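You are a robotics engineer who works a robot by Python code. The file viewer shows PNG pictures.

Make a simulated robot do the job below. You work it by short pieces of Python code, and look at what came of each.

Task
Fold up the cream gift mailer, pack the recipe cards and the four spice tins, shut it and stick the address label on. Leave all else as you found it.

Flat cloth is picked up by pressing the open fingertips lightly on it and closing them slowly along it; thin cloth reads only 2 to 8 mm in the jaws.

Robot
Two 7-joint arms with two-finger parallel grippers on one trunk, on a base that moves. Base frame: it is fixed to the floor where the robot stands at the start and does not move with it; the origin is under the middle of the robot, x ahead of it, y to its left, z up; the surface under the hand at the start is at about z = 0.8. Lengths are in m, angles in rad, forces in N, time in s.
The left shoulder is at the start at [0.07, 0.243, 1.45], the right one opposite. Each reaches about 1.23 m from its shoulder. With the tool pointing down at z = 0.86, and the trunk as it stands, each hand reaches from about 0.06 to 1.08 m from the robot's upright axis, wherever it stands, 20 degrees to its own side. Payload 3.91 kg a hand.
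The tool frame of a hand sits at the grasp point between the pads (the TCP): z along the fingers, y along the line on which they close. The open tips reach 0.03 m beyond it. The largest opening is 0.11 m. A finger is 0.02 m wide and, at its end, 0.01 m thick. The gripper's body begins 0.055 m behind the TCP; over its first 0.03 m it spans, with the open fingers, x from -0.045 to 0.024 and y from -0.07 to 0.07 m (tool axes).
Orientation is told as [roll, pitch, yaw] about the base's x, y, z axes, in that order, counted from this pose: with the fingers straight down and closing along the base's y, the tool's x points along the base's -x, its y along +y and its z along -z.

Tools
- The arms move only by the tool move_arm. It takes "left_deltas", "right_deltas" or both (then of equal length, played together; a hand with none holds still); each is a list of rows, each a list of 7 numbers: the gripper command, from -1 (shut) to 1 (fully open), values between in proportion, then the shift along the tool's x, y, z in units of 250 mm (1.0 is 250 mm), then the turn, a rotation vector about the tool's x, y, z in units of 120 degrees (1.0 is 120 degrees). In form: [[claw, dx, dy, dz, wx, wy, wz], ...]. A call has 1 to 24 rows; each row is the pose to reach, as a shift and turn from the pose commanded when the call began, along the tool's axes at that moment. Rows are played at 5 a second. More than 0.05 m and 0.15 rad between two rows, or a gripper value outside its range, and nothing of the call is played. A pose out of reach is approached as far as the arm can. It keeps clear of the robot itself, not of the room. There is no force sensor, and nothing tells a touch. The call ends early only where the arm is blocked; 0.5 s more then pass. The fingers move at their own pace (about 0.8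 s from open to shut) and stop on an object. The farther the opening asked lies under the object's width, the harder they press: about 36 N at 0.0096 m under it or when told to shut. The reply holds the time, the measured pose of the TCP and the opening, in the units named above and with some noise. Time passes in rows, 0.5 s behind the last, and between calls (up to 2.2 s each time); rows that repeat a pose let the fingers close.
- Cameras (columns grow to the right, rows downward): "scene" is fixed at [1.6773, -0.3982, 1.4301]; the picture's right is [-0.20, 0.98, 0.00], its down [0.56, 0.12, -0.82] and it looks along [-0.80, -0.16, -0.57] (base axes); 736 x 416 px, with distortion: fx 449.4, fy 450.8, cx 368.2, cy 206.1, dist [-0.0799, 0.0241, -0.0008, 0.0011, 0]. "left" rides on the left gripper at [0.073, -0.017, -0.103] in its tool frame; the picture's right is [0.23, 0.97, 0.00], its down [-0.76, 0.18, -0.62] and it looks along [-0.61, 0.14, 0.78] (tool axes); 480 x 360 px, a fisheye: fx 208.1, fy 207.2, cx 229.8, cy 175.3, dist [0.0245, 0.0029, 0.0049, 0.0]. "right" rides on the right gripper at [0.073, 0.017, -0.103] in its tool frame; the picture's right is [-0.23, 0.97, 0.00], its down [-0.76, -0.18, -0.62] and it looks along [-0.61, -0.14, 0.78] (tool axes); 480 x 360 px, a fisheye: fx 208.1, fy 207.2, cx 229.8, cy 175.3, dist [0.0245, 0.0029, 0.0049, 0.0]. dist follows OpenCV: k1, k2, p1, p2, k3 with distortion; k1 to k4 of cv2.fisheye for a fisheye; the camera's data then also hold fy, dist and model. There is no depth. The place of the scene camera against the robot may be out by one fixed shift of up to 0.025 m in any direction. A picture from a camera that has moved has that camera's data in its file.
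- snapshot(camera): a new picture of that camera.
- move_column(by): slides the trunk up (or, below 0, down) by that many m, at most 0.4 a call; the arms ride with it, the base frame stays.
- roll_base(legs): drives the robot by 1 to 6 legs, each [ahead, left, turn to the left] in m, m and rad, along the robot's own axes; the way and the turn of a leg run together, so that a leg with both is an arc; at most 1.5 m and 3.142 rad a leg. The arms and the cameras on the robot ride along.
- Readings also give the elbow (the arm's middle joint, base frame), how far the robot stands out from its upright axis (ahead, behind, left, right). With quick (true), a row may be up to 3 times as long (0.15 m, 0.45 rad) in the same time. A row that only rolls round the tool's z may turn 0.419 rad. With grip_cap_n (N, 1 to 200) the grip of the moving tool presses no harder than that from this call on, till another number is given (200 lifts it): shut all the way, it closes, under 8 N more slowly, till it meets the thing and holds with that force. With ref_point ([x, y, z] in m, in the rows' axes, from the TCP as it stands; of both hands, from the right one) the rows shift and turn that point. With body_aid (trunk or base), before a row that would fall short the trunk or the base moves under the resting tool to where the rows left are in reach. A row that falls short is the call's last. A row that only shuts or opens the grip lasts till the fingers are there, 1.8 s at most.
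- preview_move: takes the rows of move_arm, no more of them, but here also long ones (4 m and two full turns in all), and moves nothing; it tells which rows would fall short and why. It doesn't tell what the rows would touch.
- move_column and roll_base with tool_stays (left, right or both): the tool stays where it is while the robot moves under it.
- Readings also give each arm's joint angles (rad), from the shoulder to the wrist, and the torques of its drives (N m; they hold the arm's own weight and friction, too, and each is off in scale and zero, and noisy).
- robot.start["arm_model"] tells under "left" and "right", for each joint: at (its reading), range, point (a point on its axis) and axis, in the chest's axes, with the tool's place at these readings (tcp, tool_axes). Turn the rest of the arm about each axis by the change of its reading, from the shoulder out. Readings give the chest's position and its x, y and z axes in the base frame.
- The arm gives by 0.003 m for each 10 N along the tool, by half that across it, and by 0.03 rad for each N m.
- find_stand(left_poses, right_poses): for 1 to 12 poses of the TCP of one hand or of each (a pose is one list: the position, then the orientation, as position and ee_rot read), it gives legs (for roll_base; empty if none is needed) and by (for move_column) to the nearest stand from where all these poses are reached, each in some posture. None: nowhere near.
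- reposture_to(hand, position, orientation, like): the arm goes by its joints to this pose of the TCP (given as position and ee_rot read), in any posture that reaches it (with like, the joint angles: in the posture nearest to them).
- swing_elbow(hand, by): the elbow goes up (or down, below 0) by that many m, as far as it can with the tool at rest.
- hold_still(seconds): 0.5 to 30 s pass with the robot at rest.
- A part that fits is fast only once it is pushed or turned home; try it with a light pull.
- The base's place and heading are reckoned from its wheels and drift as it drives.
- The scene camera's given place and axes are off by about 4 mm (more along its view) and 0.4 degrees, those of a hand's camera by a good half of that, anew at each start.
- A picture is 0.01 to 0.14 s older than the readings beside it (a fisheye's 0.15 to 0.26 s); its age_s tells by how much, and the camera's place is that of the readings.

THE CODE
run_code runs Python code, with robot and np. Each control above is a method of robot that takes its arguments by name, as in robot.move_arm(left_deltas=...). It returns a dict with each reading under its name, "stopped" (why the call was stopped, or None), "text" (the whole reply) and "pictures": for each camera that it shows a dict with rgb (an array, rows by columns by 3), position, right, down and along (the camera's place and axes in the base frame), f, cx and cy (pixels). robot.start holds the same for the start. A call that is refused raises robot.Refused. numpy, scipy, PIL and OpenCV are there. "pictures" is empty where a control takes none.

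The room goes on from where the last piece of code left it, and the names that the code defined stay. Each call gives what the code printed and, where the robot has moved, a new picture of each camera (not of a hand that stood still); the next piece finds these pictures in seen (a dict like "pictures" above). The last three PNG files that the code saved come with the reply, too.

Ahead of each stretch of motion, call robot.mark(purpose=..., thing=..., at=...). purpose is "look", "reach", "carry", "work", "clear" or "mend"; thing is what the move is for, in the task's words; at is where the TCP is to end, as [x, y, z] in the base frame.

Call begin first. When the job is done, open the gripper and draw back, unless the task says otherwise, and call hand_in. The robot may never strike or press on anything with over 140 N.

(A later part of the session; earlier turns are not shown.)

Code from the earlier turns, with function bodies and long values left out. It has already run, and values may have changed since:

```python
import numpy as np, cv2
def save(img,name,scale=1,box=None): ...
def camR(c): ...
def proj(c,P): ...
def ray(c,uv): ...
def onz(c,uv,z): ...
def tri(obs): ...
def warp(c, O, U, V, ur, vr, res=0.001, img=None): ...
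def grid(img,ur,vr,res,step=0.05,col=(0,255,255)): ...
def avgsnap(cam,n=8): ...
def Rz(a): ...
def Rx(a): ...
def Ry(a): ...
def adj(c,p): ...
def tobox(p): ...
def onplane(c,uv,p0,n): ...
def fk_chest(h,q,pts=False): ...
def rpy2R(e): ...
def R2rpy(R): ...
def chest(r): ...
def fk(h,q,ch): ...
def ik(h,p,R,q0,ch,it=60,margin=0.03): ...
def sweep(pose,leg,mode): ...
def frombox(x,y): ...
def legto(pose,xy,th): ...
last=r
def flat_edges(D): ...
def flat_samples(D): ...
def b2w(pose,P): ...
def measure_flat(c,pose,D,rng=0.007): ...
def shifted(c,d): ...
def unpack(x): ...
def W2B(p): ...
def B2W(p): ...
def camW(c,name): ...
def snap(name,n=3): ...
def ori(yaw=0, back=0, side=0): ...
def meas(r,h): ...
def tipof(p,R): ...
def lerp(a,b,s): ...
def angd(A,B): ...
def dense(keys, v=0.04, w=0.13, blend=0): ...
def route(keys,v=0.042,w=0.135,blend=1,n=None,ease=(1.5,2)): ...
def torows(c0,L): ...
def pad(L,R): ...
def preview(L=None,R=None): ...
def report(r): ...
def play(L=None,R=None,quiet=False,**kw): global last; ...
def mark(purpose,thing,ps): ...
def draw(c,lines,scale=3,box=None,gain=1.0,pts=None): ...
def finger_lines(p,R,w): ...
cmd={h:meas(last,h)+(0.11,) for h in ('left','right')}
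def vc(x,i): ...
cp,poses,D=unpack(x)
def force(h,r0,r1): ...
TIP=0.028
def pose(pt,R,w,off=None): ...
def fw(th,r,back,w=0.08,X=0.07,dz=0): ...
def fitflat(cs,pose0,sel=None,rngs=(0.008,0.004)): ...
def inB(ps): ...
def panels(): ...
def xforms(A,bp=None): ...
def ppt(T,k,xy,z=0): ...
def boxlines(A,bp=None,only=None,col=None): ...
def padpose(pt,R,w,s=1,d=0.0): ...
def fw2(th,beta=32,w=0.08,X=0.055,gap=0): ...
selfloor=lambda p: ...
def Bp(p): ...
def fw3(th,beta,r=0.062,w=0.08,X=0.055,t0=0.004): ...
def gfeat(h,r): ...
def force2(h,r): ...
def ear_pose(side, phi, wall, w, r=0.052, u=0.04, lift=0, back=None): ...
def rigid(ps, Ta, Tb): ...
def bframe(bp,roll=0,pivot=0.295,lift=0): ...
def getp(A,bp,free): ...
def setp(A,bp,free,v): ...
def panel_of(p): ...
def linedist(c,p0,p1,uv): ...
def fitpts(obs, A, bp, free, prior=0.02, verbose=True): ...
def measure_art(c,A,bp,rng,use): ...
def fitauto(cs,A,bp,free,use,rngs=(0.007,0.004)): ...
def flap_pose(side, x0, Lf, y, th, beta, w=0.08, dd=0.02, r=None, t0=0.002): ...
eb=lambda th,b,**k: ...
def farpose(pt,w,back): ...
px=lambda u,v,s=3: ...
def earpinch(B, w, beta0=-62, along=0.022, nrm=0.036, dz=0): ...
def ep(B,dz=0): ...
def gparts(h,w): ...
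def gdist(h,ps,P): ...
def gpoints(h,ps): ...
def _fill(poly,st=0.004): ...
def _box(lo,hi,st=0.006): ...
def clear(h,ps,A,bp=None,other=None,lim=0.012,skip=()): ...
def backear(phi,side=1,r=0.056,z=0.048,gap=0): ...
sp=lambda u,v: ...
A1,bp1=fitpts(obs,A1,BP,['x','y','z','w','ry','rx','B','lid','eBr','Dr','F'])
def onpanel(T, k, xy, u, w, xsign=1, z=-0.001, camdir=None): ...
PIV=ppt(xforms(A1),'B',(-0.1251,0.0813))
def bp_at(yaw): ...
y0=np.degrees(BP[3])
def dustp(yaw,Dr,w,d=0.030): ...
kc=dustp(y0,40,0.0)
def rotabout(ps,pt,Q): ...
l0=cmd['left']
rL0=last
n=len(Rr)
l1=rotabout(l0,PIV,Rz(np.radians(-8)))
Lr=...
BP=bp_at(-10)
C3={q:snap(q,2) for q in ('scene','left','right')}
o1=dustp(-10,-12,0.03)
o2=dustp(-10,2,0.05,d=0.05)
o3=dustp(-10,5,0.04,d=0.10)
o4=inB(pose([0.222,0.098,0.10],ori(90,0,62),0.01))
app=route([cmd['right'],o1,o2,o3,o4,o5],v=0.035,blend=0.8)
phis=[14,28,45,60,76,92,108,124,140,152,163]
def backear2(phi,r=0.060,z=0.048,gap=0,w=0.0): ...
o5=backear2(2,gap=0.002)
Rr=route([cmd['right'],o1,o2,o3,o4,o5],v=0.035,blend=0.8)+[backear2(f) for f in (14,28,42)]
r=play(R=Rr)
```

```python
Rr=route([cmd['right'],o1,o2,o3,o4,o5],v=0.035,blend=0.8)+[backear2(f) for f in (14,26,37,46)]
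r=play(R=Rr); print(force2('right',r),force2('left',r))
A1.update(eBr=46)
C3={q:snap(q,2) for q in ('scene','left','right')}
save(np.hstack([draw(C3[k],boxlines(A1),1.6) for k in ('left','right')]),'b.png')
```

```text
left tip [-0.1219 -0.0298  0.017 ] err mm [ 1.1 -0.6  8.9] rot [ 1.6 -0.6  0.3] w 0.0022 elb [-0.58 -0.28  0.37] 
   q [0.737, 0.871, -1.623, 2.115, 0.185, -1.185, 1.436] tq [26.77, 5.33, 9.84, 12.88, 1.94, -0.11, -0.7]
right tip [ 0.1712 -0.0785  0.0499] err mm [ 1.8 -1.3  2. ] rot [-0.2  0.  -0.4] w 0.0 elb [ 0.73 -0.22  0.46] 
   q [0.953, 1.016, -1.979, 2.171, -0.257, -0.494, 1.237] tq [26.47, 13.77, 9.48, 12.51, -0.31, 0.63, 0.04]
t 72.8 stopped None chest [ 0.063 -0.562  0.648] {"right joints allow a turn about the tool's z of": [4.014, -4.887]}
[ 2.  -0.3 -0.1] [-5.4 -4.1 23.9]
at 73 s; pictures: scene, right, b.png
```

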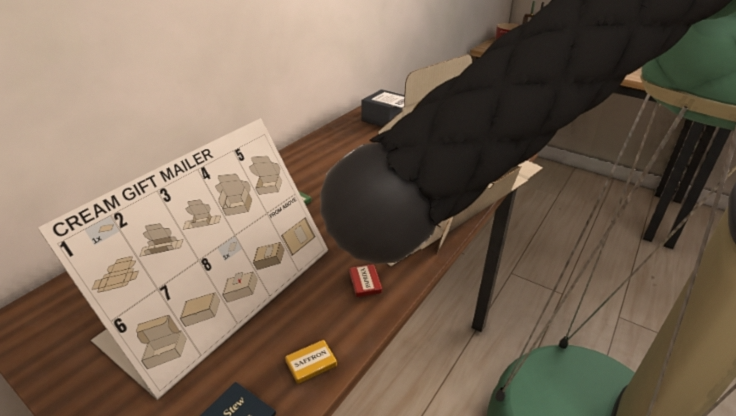

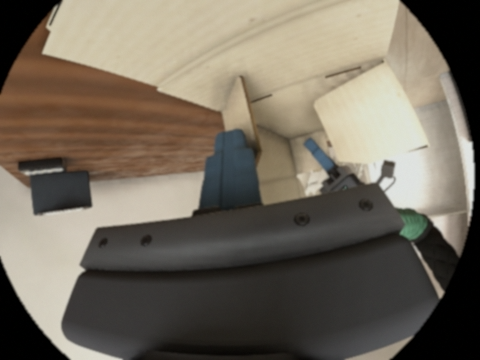

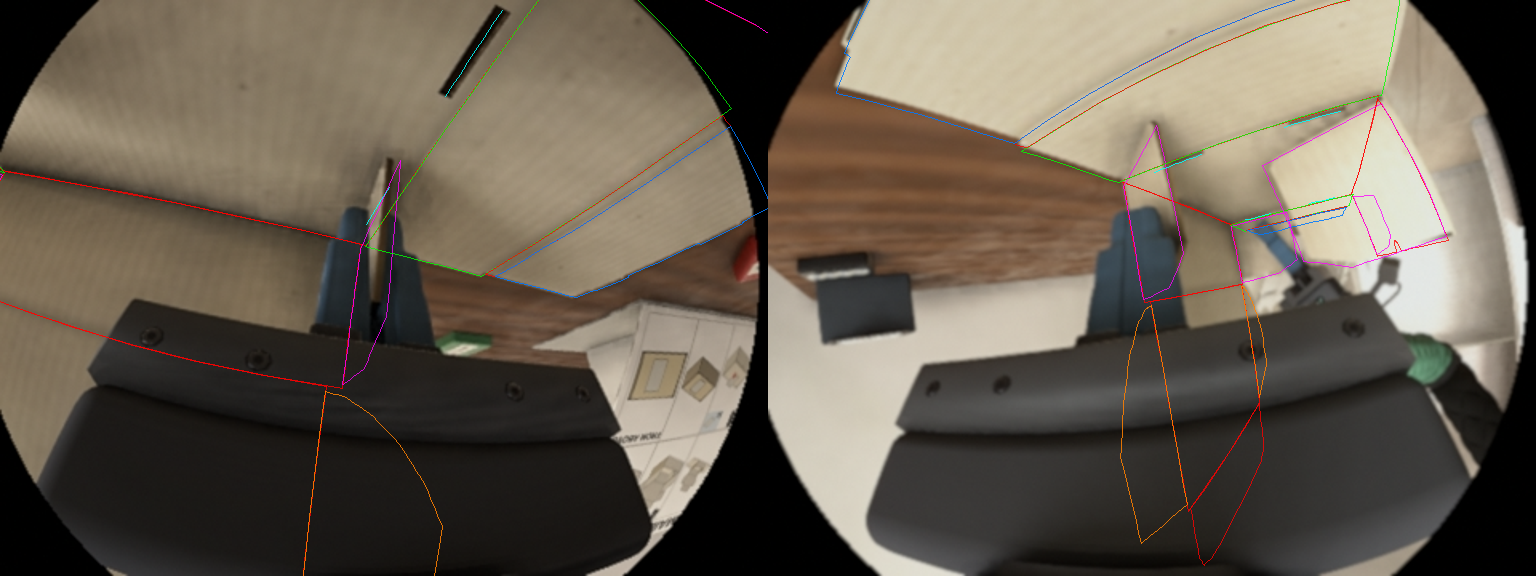

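```python
Rr=route([cmd['right']]+[backear2(f) for f in np.arange(52,163,5.)],v=0.02,w=0.14,blend=0,ease=(1,1.5))
mark('work','cream gift mailer ear',Rr[-1])
r=play(R=Rr); print(force2('right',r),force2('left',r))
A1.update(eBr=162)
C3={q:snap(q,2) for q in ('scene','left','right')}
save(draw(C3['right'],boxlines(A1),3),'b.png')
```

```text
left tip [-0.1228 -0.0301  0.0161] err mm [ 0. -1.  8.] rot [ 1.8 -0.8 -0.1] w 0.0022 elb [-0.58 -0.28  0.36] 
   q [0.737, 0.873, -1.625, 2.117, 0.185, -1.182, 1.431] tq [26.5, 8.27, 9.46, 11.05, 1.84, -0.83, -0.46]
right tip [ 0.0662 -0.0557  0.0486] err mm [-1.7 -0.4  0.7] rot [-0.1 -0.1 -0.3] w 0.0 elb [ 0.54 -0.14  0.32] 
   q [0.815, 0.565, -1.696, 2.11, 0.274, -1.618, 1.861] tq [34.0, 6.32, 11.76, 12.23, -0.41, 0.07, 0.01]
t 76.2 stopped None chest [ 0.061 -0.561  0.647] {"right joints allow a turn about the tool's z of": [2.269, -5.585]}
[-0.6 -1.  -0.7] [-2.  -4.4 24.7]
at 76 s; pictures: scene, right, b.png
```

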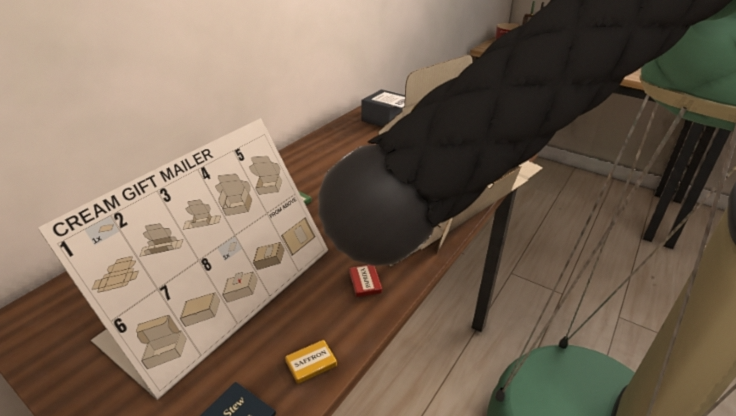

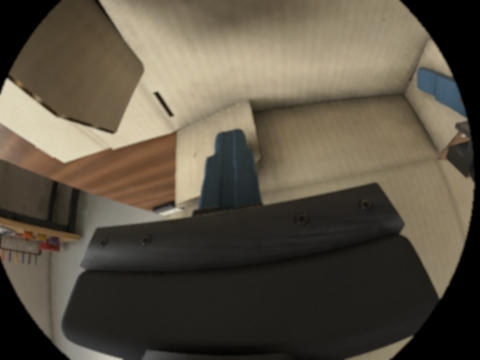

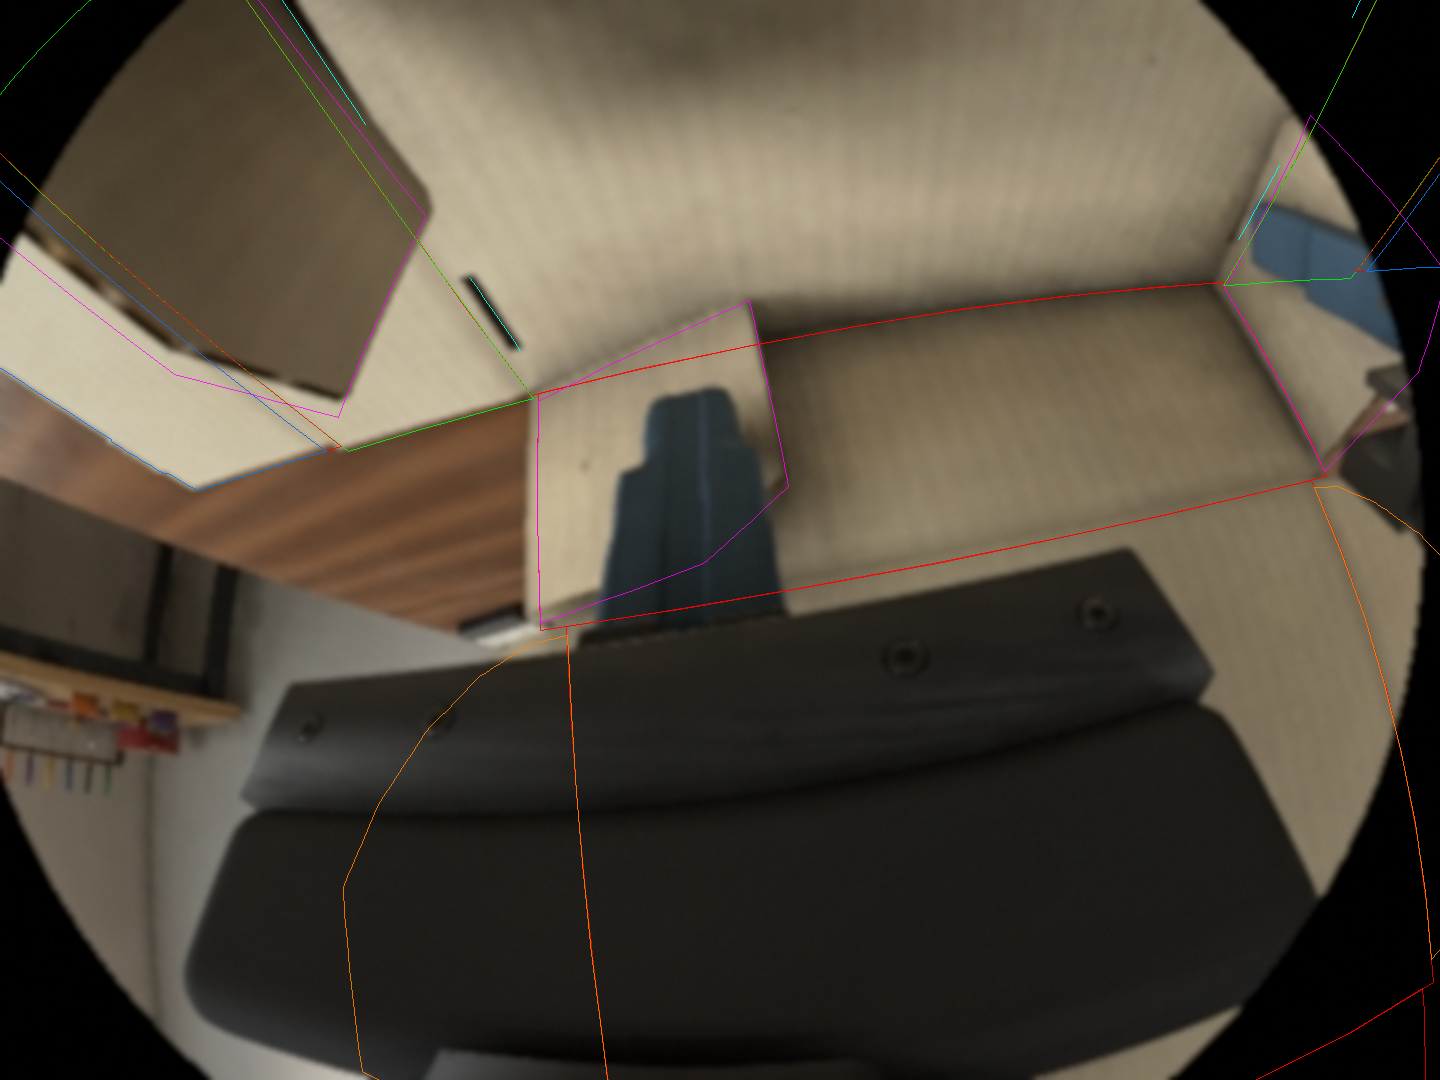

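```python
def side_pose(side,th,y,beta,dd=0.02,gap=0.0):
    # closed fingers; the inner finger's back lifts the whole side flap
    t=np.radians(th); h=np.array([side*D['fx'],y,0.0012]); e=np.array([side*np.cos(t),0,np.sin(t)]); n=np.array([side*np.sin(t),0,-np.cos(t)])
    R=ori(0,0,side*beta); Lf=D['si']-D['fx']
    if th<=90-beta: return inB(pose(h+Lf*e+(0.0015+gap)*n,R,0.0,(0,side*0.0115,TIP-dd)))
    return inB(pose(h+(Lf-dd)*e+(0.0015+gap)*n,R,0.0,(0,side*0.009,TIP)))
A1.update(eBr=88,F=79,B=90.5)
k1=backear2(135,z=0.056); k2=backear2(112,z=0.085); k2=(k2[0],lerp(k1,k2,0.3)[1],0.0); k3=inB(pose([0.17,-0.01,0.115],ori(0,12,20),0.0))
k5=side_pose(1,0,-0.06,40); k5=(k5[0]+Rz(BP[3])@np.array([0.024,0,-0.002]),k5[1],0.0)
k4=(k5[0]+[0,0,0.065],k5[1],0.0)
Rr=route([cmd['right'],k1,k2,k3,k4,k5],v=0.04,blend=1.0)
for p in Rr: print(tipof(*p[:2]).round(3),clear('right',p,A1,other=cmd['left']))
up=[side_pose(1,t,np.interp(t,[30,85],[-0.06,-0.008]),np.interp(t,[0,60,100],[40,35,25])) for t in range(0,100,10)]
for t,p in zip(range(0,100,10),up): print(t,clear('right',p,dict(A1,Sr=t),other=cmd['left']))
preview(R=Rr+up)
```

```text
[ 0.073 -0.063  0.05 ] []
[ 0.089 -0.081  0.063] []
[ 0.111 -0.095  0.086] ['eBr/tip- 12']
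[ 0.125 -0.107  0.096] []
[ 0.139 -0.119  0.105] []
[ 0.155 -0.132  0.111] []
[ 0.184 -0.149  0.097] []
[ 0.214 -0.166  0.081] []
[ 0.244 -0.182  0.064] []
[ 0.273 -0.198  0.047] []
[ 0.288 -0.206  0.014] []
[ 0.288 -0.207 -0.015] []
[ 0.288 -0.207 -0.025] []
0 ['Ir/tip+ -1']
10 ['Ir/tip+ -0']
20 ['Ir/tip+ 0']
30 ['Ir/tip+ 1']
40 ['Ir/tip+ 1']
50 ['Ir/tip+ 1']
60 ['Ir/tip+ -1']
70 ['Ir/tip+ -1']
80 ['Ir/tip+ -1']
90 ['Ir/tip+ -1']
every row is in reach
at 76 s; pictures: scene
```

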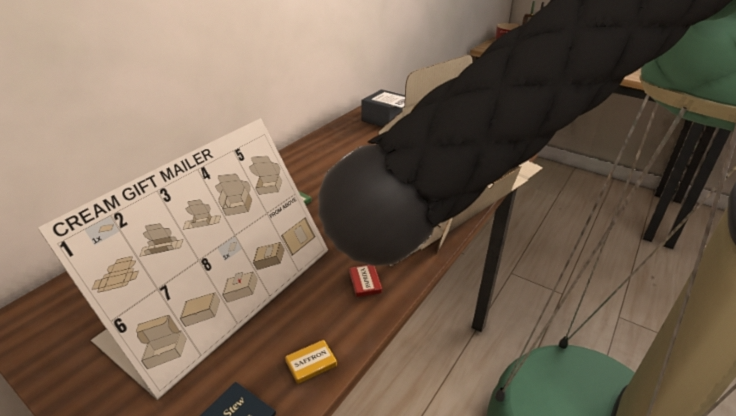

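```python
mark('reach','cream gift mailer side wall',k5)
r=play(R=Rr); print(force2('right',r),force2('left',r))
C3={q:snap(q,2) for q in ('scene','left','right')}
save(draw(C3['right'],boxlines(A1)+[([[0.375,-0.184+0.028*0.375,0],[0,-0.184,0]],(255,255,0,200))],3),'b.png')
```

```text
left tip [-0.1224 -0.0304  0.016 ] err mm [ 0.5 -1.3  7.9] rot [ 1.6 -0.5  0.2] w 0.0022 elb [-0.58 -0.27  0.37] 
   q [0.738, 0.873, -1.623, 2.114, 0.19, -1.182, 1.435] tq [26.98, 6.67, 10.23, 12.8, 1.9, -0.31, -0.66]
right tip [ 0.2907 -0.2073 -0.026 ] err mm [ 2.5 -0.9 -0.9] rot [ 0.2 -0.  -0.2] w 0.0 elb [ 0.79 -0.34  0.47] 
   q [0.651, 1.227, -1.799, 2.112, 0.672, -0.227, 1.414] tq [16.14, 27.31, 6.91, 11.47, 0.07, 0.82, -0.01]
t 79.8 stopped None chest [ 0.064 -0.564  0.648] {"right joints allow a turn about the tool's z of": [2.967, -5.934]}
[-1.1  0.3 -1.3] [-4.  -3.6 22.7]
at 80 s; pictures: scene, right, b.png
```

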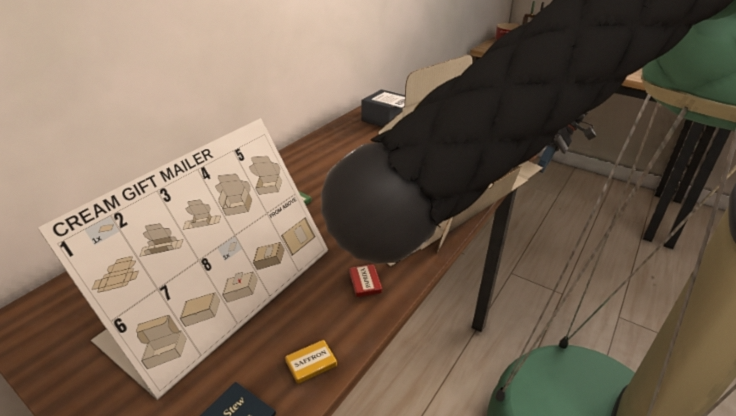

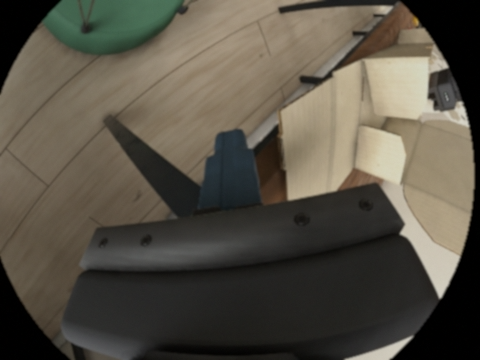

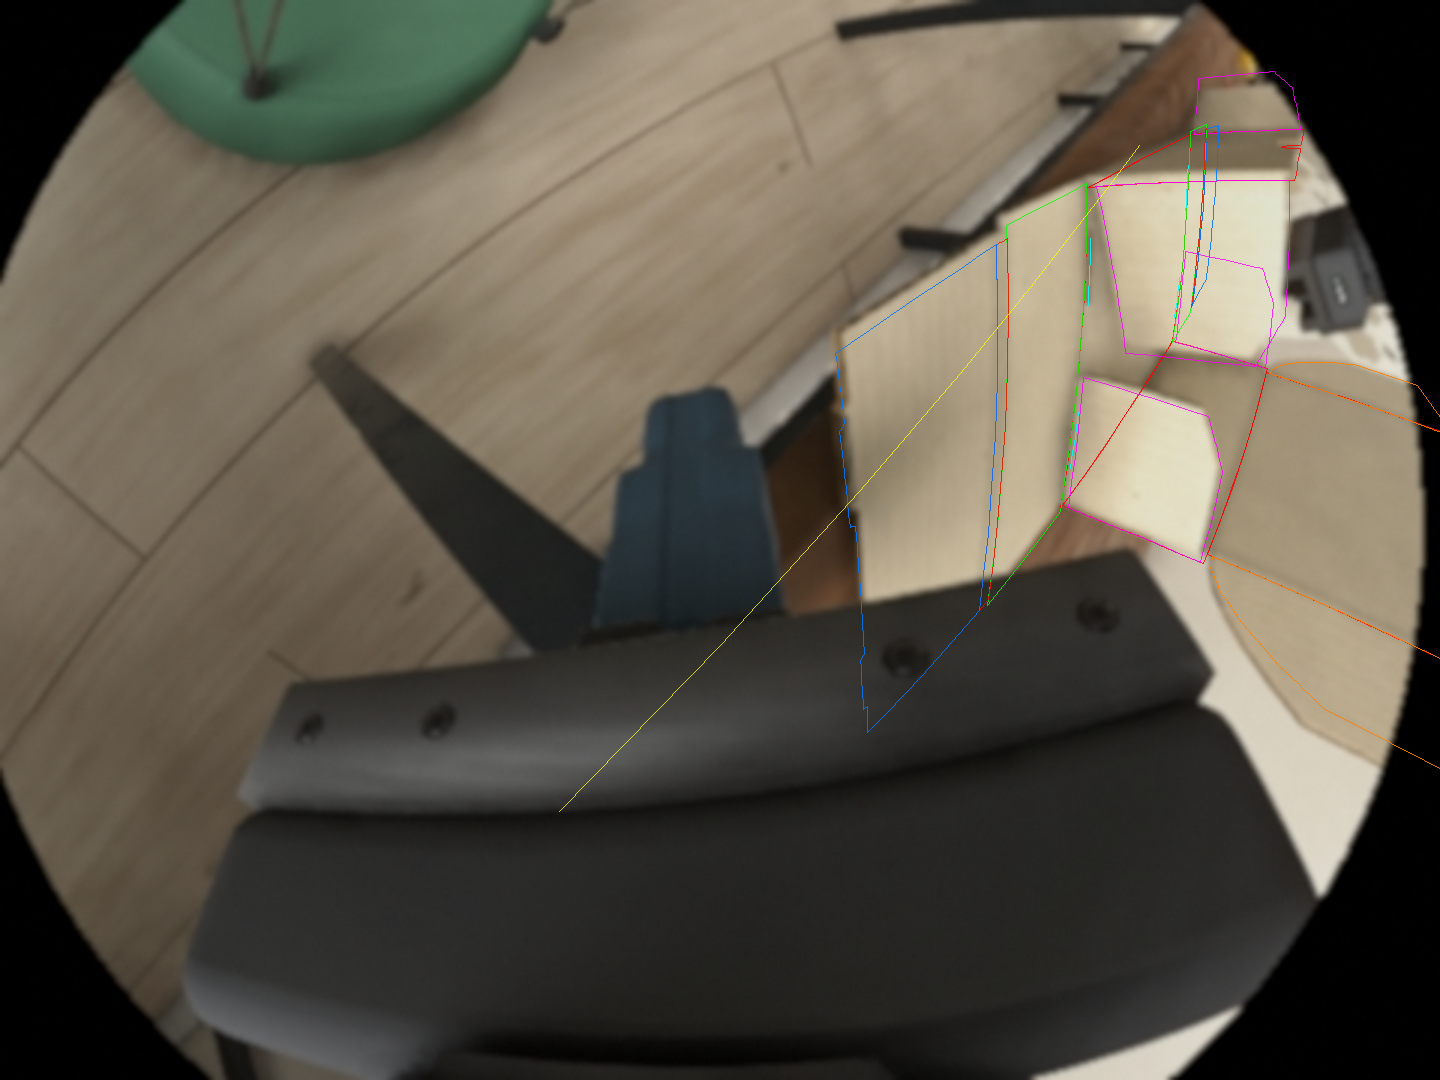

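```python
A1.update(Dr=0,eBr=89)
def up_(t,side=1,y0=-0.064): return side_pose(side,t,np.interp(t,[25,80],[y0,-0.010]),np.interp(t,[0,60,100],[40,35,25]),dd=0.022)
Rr=[lerp(cmd['right'],up_(0),0.65)]+[up_(t) for t in (1,7,17,28,39,50,61,72,81,87)]
mark('work','cream gift mailer side wall',Rr[-1])
r=play(R=Rr); print(force2('right',r),force2('left',r))
C3={q:snap(q,2) for q in ('scene','left','right')}
save(draw(C3['right'],boxlines(dict(A1,Sr=80,tr=7,Ir=7)),3),'b.png');save(draw(C3['left'],boxlines(dict(A1,Sr=80,tr=7,Ir=7)),2),'a.png')
```

```text
left tip [-0.1226 -0.0303  0.0158] err mm [ 0.3 -1.2  7.7] rot [ 1.7 -0.6  0.1] w 0.0022 elb [-0.59 -0.28  0.37] 
   q [0.737, 0.873, -1.625, 2.115, 0.187, -1.182, 1.433] tq [26.31, 7.83, 10.39, 12.34, 1.66, -0.47, -0.47]
right tip [ 0.1298 -0.1265  0.1405] err mm [ 0.6  1.2 -1.5] rot [ 0.1 -0.1  0. ] w 0.0 elb [ 0.72 -0.21  0.44] 
   q [0.894, 0.979, -1.644, 2.363, 0.777, -0.927, 1.702] tq [26.89, 13.92, 10.03, 11.98, 0.07, 0.83, 0.07]
t 83.2 stopped None chest [ 0.062 -0.561  0.647] {"right joints allow a turn about the tool's z of": [2.443, -5.411]}
[1.  0.7 0.3] [-2.9 -3.8 22.9]
at 83 s; pictures: scene, right, b.png, a.png
```

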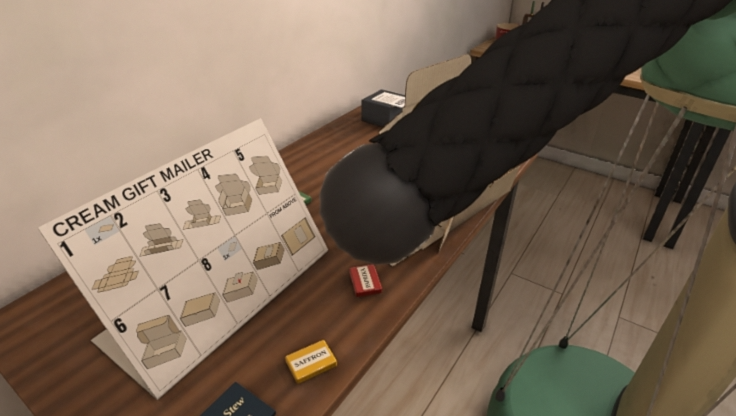

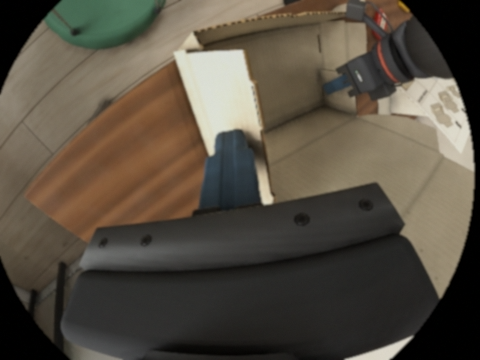

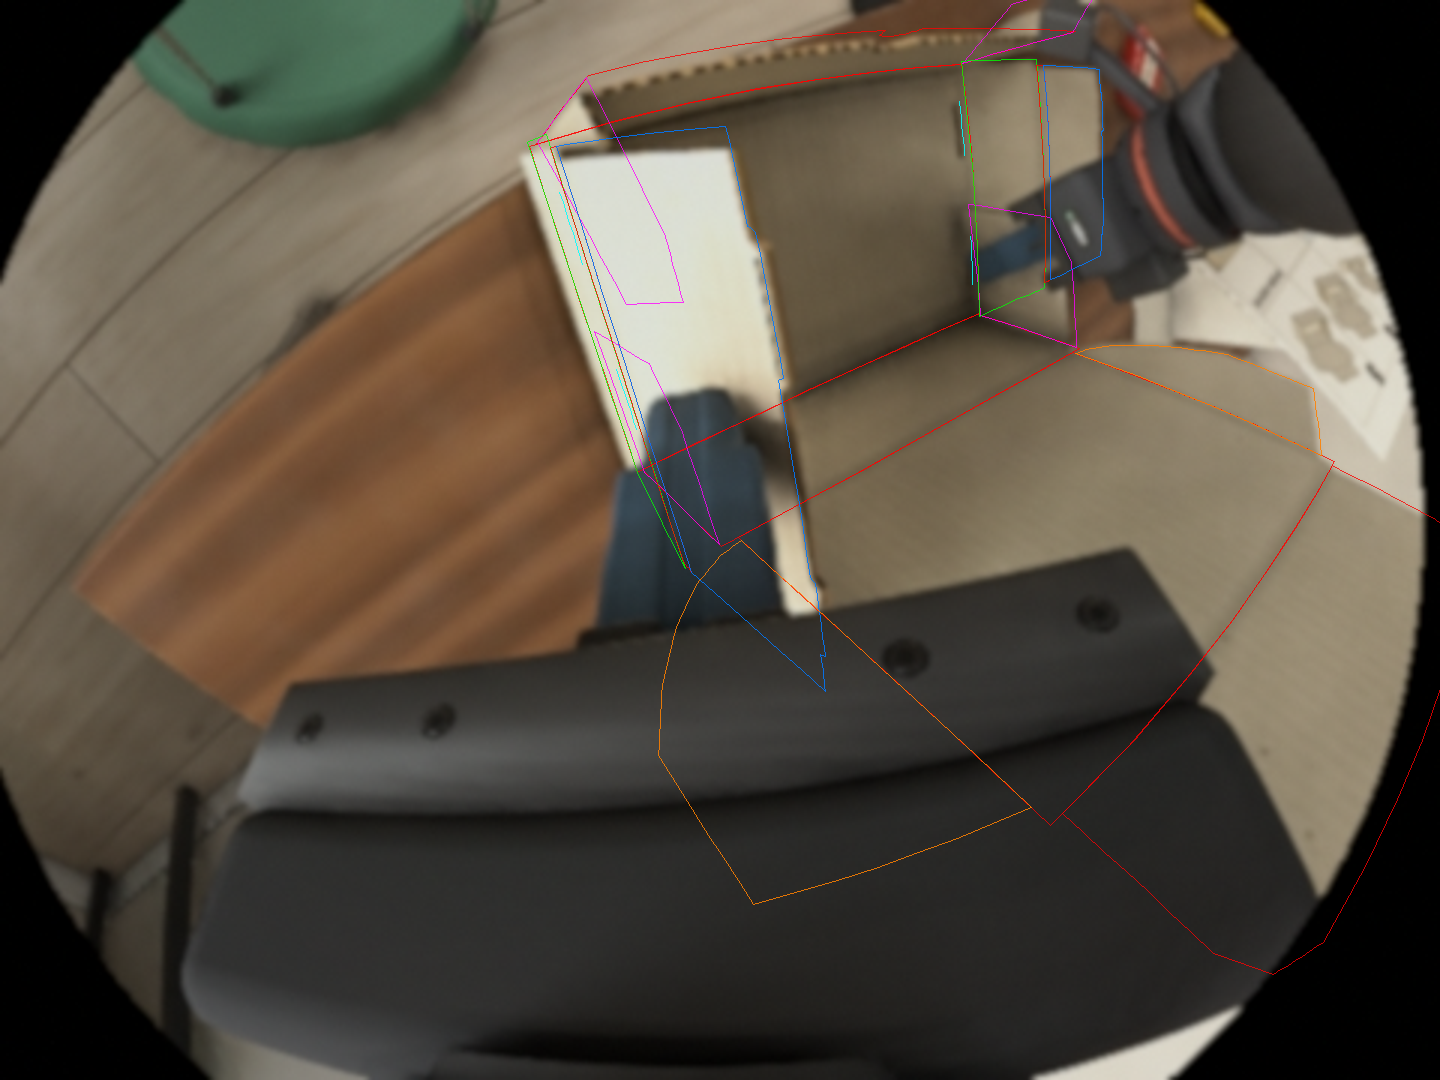

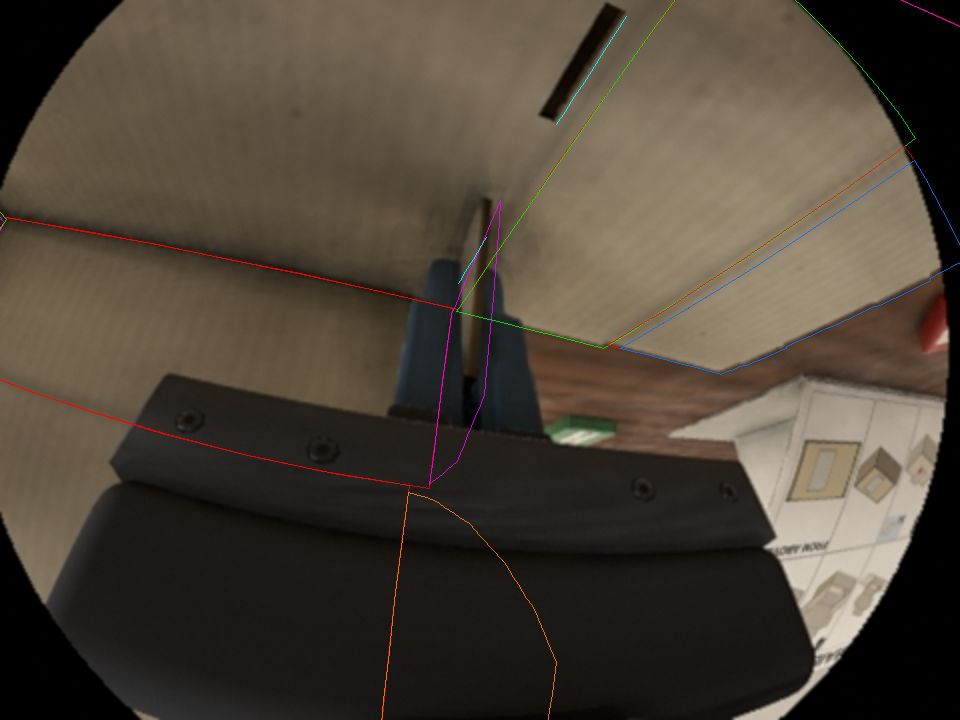

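```python
def roll_pose(side,psi,w,tilt,y=-0.008,r=0.058,back=0,dz=0):
    p=np.radians(psi); h2=np.array([D['fx']-0.008*np.sin(p/2),0.0813+0.008*np.cos(p/2)])
    c=h2+r*np.array([-np.sin(p),np.cos(p)])+0.0015*np.array([np.cos(p),np.sin(p)])
    yy=w/2+np.interp(psi+tilt,[70,110],[0.009,0.002])
    return inB(pose([side*c[0],y,c[1]+dz],ori(0,back,side*tilt),w,(0,side*yy,TIP)))
seq=[(4,0.0,25),(16,0.012,22),(30,0.030,18),(45,0.050,14),(60,0.068,10),(75,0.082,6),(88,0.088,3),(98,0.086,1)]
Rr=[roll_pose(1,*s) for s in seq]
for s,p in zip(seq,Rr): print(s,tipof(*p[:2]).round(3),clear('right',p,dict(A1,Sr=90,tr=s[0]/2,Ir=s[0]/2),other=cmd['left']))
preview(R=Rr)
mark('work','cream gift mailer inner wall',Rr[-1])
r=play(R=Rr); print(force2('right',r),force2('left',r))
C3={q:snap(q,2) for q in ('scene','left','right')}
save(draw(C3['right'],boxlines(dict(A1,Sr=90,tr=49,Ir=49)),3),'b.png');save(C3['right']['rgb']*1.1,'c.png',3)
```

```text
(4, 0.0, 25) [ 0.118 -0.124  0.143] ['Ir/tip+ -0']
(16, 0.012, 22) [ 0.111 -0.122  0.14 ] ['Ir/tip+ -0']
(30, 0.03, 18) [ 0.106 -0.122  0.133] ['Ir/tip+ -0']
(45, 0.05, 14) [ 0.103 -0.121  0.123] ['Ir/tip+ -0']
(60, 0.068, 10) [ 0.102 -0.121  0.111] ['Ir/tip+ -0']
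(75, 0.082, 6) [ 0.1   -0.121  0.099] ['Ir/tip+ 0']
(88, 0.088, 3) [ 0.099 -0.12   0.088] ['Ir/tip+ 1']
(98, 0.086, 1) [ 0.096 -0.12   0.079] ['Ir/tip+ 0']
every row is in reach
left tip [-0.1217 -0.0297  0.0161] err mm [ 1.1 -0.3  8.2] rot [ 0.9 -0.6 -0.1] w 0.0022 elb [-0.58 -0.28  0.37] 
   q [0.744, 0.873, -1.625, 2.117, 0.208, -1.185, 1.424] tq [24.51, 8.53, 8.33, 11.07, 2.17, -0.81, -0.5]
right tip [ 0.0963 -0.1203  0.0815] err mm [ 0.2 -0.6  2.4] rot [ 0.2  0.3 -0.3] w 0.0867 elb [ 0.6  -0.12  0.39] 
   q [0.962, 0.675, -1.728, 2.203, 0.848, -1.424, 1.841] tq [31.29, 8.26, 8.89, 9.9, 0.58, 0.0, -0.07]
t 85.6 stopped None chest [ 0.062 -0.561  0.647] {"right joints allow a turn about the tool's z of": [2.269, -5.411]}
[-1.3  2.   5.3] [-1.9 -2.6 26.1]
at 86 s; pictures: scene, right, b.png, c.png
```

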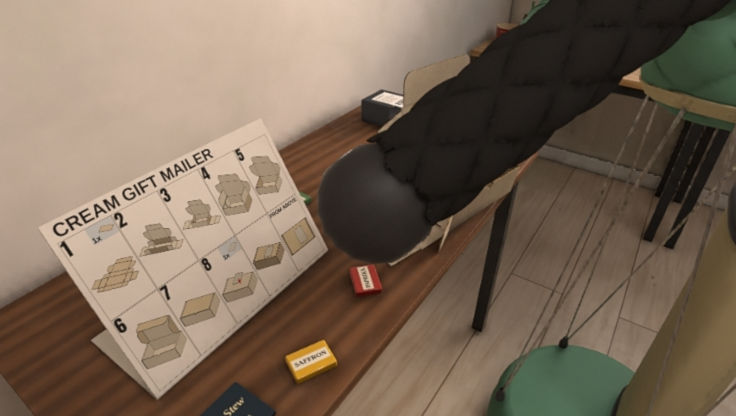

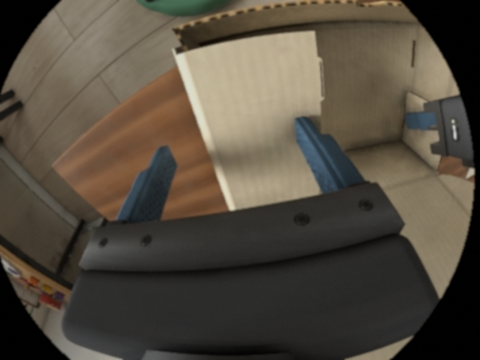

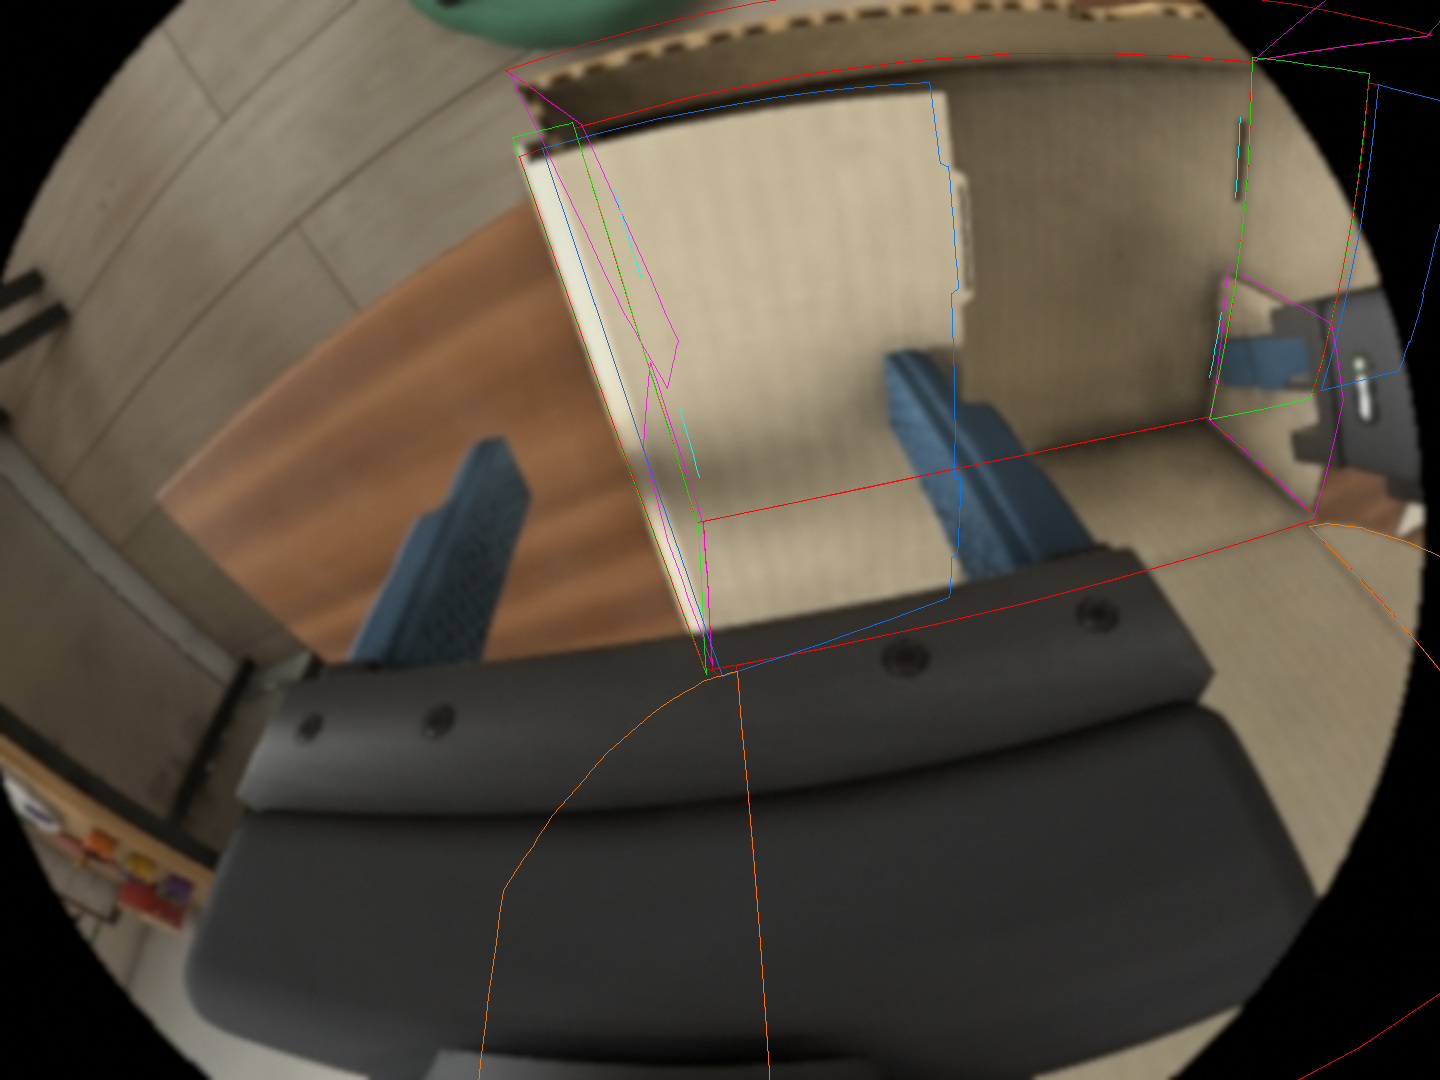

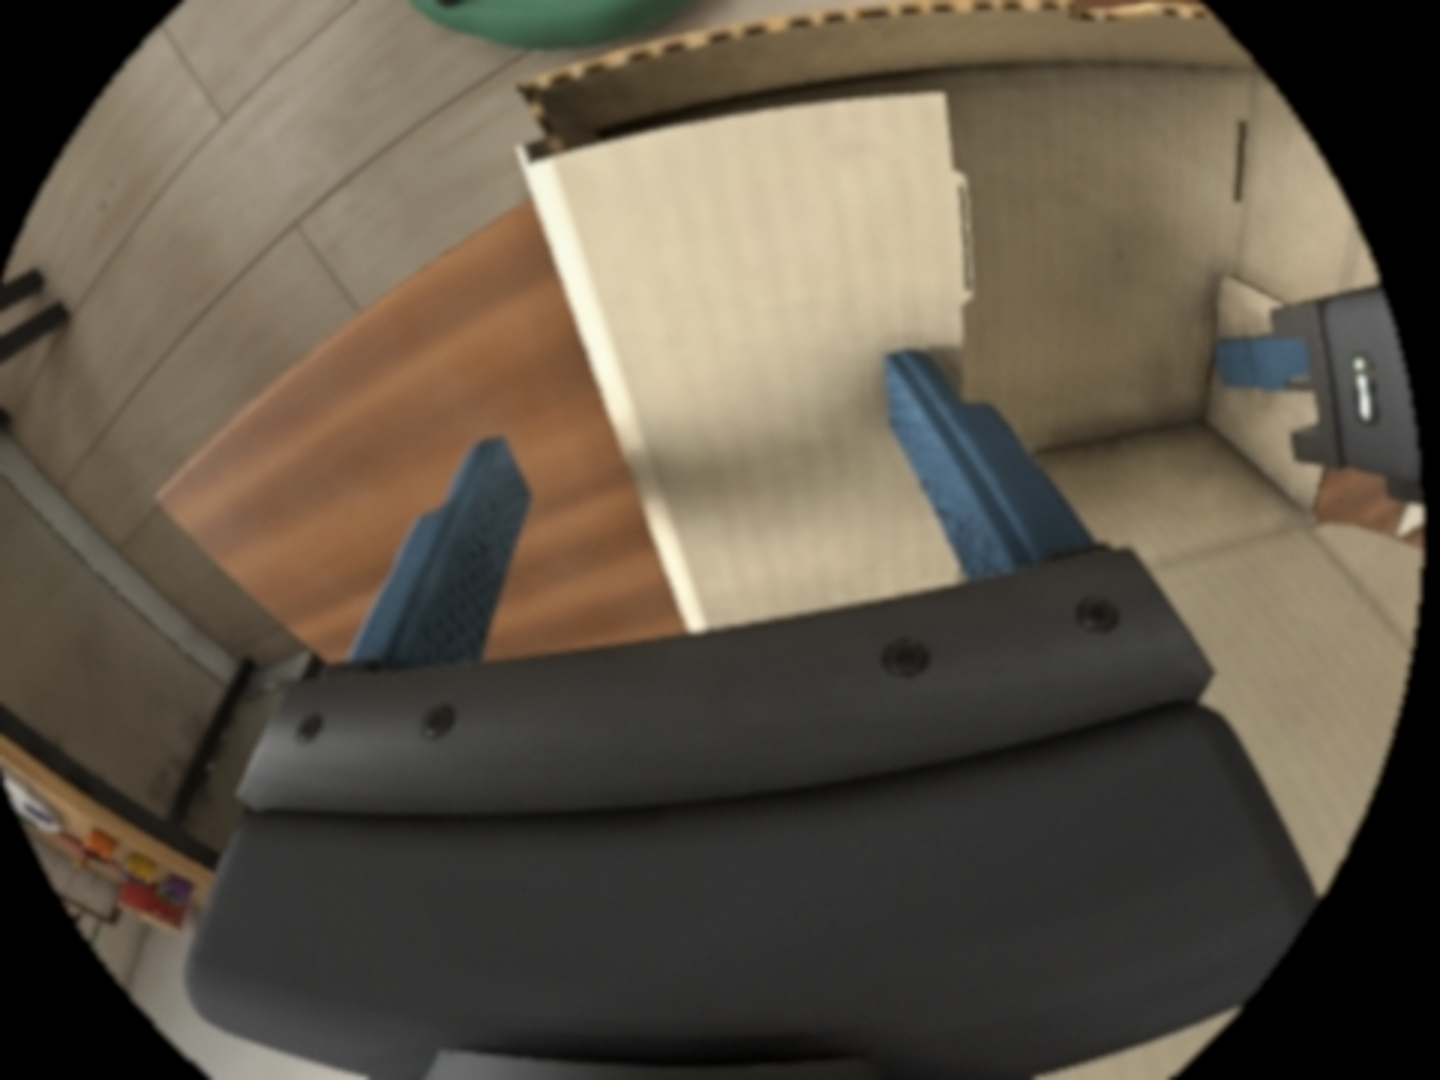

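```python
seq=[(106,0.072,0),(117,0.060,0),(129,0.052,0),(141,0.044,0),(150,0.037,0)]
Rr=[roll_pose(1,*s) for s in seq]
mark('work','cream gift mailer inner wall',Rr[-1])
r=play(R=Rr); print(force2('right',r),force2('left',r))
C3={q:snap(q,2) for q in ('scene','left','right')}
save(draw(C3['right'],boxlines(dict(A1,F=86,eFr=90,Sr=90,tr=75,Ir=75)),3),'b.png')
```

```text
!!! STOP clock: 87.1
left_position: [0.7753, -0.4602, 0.8429]
left_ee_rot: [-0.002, -0.502, -2.15]
left_grip_width: 0.0022
left_joint angles: [0.744, 0.874, -1.621, 2.121, 0.211, -1.183, 1.422]
left_joint torques: [33.5, 8.39, 16.08, 15.85, 0.55, -0.56, -0.28]
left_elbow: [1.2936, -0.4733, 1.1699]
right_position: [0.6217, -0.2942, 0.8938]
right_ee_rot: [0.027, -0.003, -2.244]
right_grip_width: 0.0577
right_joint angles: [0.944, 0.661, -1.73, 2.169, 0.831, -1.403, 1.826]
right_joint torques: [33.27, 6.58, 11.52, 11.49, -0.08, 0.74, -0.02]
right_elbow: [0.1856, -0.0567, 1.1831]
right joints allow a turn about the tool's z of: [2.443, -5.411]
trunk travel left (down, up): [-0.898, 0.042]
robot x, y, heading: [0.8631, 0.0952, -2.02]
stands out: [0.559, 0.27, 0.715, 0.629]
chest position: [0.8592, 0.0822, 1.449]
chest axes: [[-0.4358, -0.9, -0.008], [0.9, -0.4358, -0.0007], [-0.0029, -0.0075, 1.0]]
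stopped in row 5 (right hand): the arm was blocked; the commanded pose is now the measured one
left tip [-0.1215 -0.0279  0.0157] err mm [1.2 1.6 7.8] rot [ 0.7 -0.9 -0.1] w 0.0022 elb [-0.58 -0.28  0.37] 
   q [0.744, 0.874, -1.621, 2.121, 0.211, -1.183, 1.422] tq [33.5, 8.39, 16.08, 15.85, 0.55, -0.56, -0.28]
right tip [ 0.0907 -0.114   0.0631] err mm [-4.   5.6 29.2] rot [ 0.4  1.5 -0.1] w 0.0577 elb [ 0.59 -0.12  0.38] 
   q [0.944, 0.661, -1.73, 2.169, 0.831, -1.403, 1.826] tq [33.27, 6.58, 11.52, 11.49, -0.08, 0.74, -0.02]
t 87.1 stopped stopped in row 5 (right hand): the arm was blocked; the commanded pose is now the measured one chest [ 0.062 -0.558  0.646] {"right joints allow a turn about the tool's z of": [2.443, -5.411], 'stopped in row 5 (right hand)': 'the arm was blocked; the commanded pose is now the measured one'}
Traceback (most recent call last):
  File "code57", line 5, in <module>
    r=play(R=Rr); print(force2('right',r),force2('left',r))
RuntimeError: stopped
at 87 s; pictures: scene, right
```

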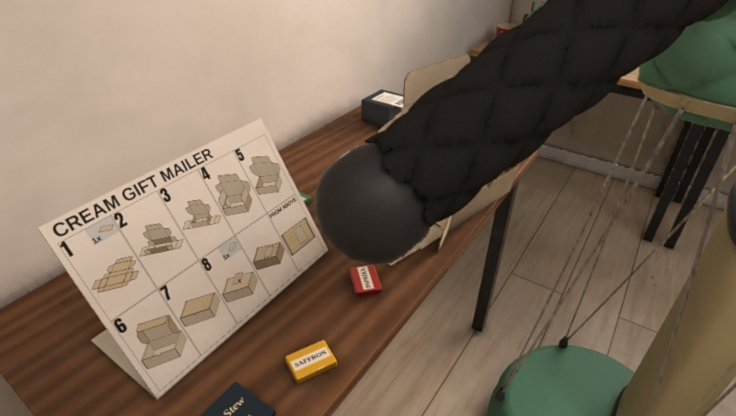

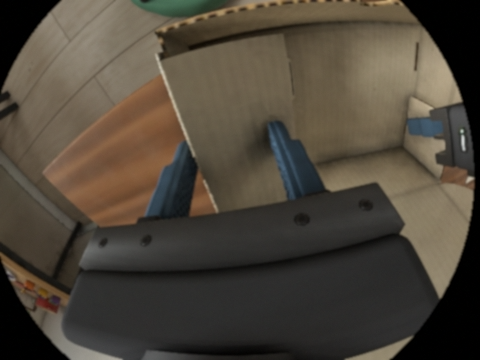

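```python
print(force2('right',last),force2('left',last))
cmd['right']=meas(last,'right')+(0.037,); cmd['left']=meas(last,'left')+(0.0,)
C3={q:snap(q,4) for q in ('scene','left','right')}
save(C3['right']['rgb']*1.5,'a.png',5,(120,0,440,240))
save(draw(C3['right'],boxlines(dict(A1,F=84,eFr=95,Sr=90,tr=60,Ir=60))+finger_lines(*meas(last,'right'),0.0617),5,(120,0,440,240),1.5),'b.png')
save(C3['left']['rgb']*1.5,'c.png',3)
```

```text
[1.8 0.3 1.7] [-1.3 -4.4 10.1]
at 87 s; pictures: a.png, b.png, c.png
```

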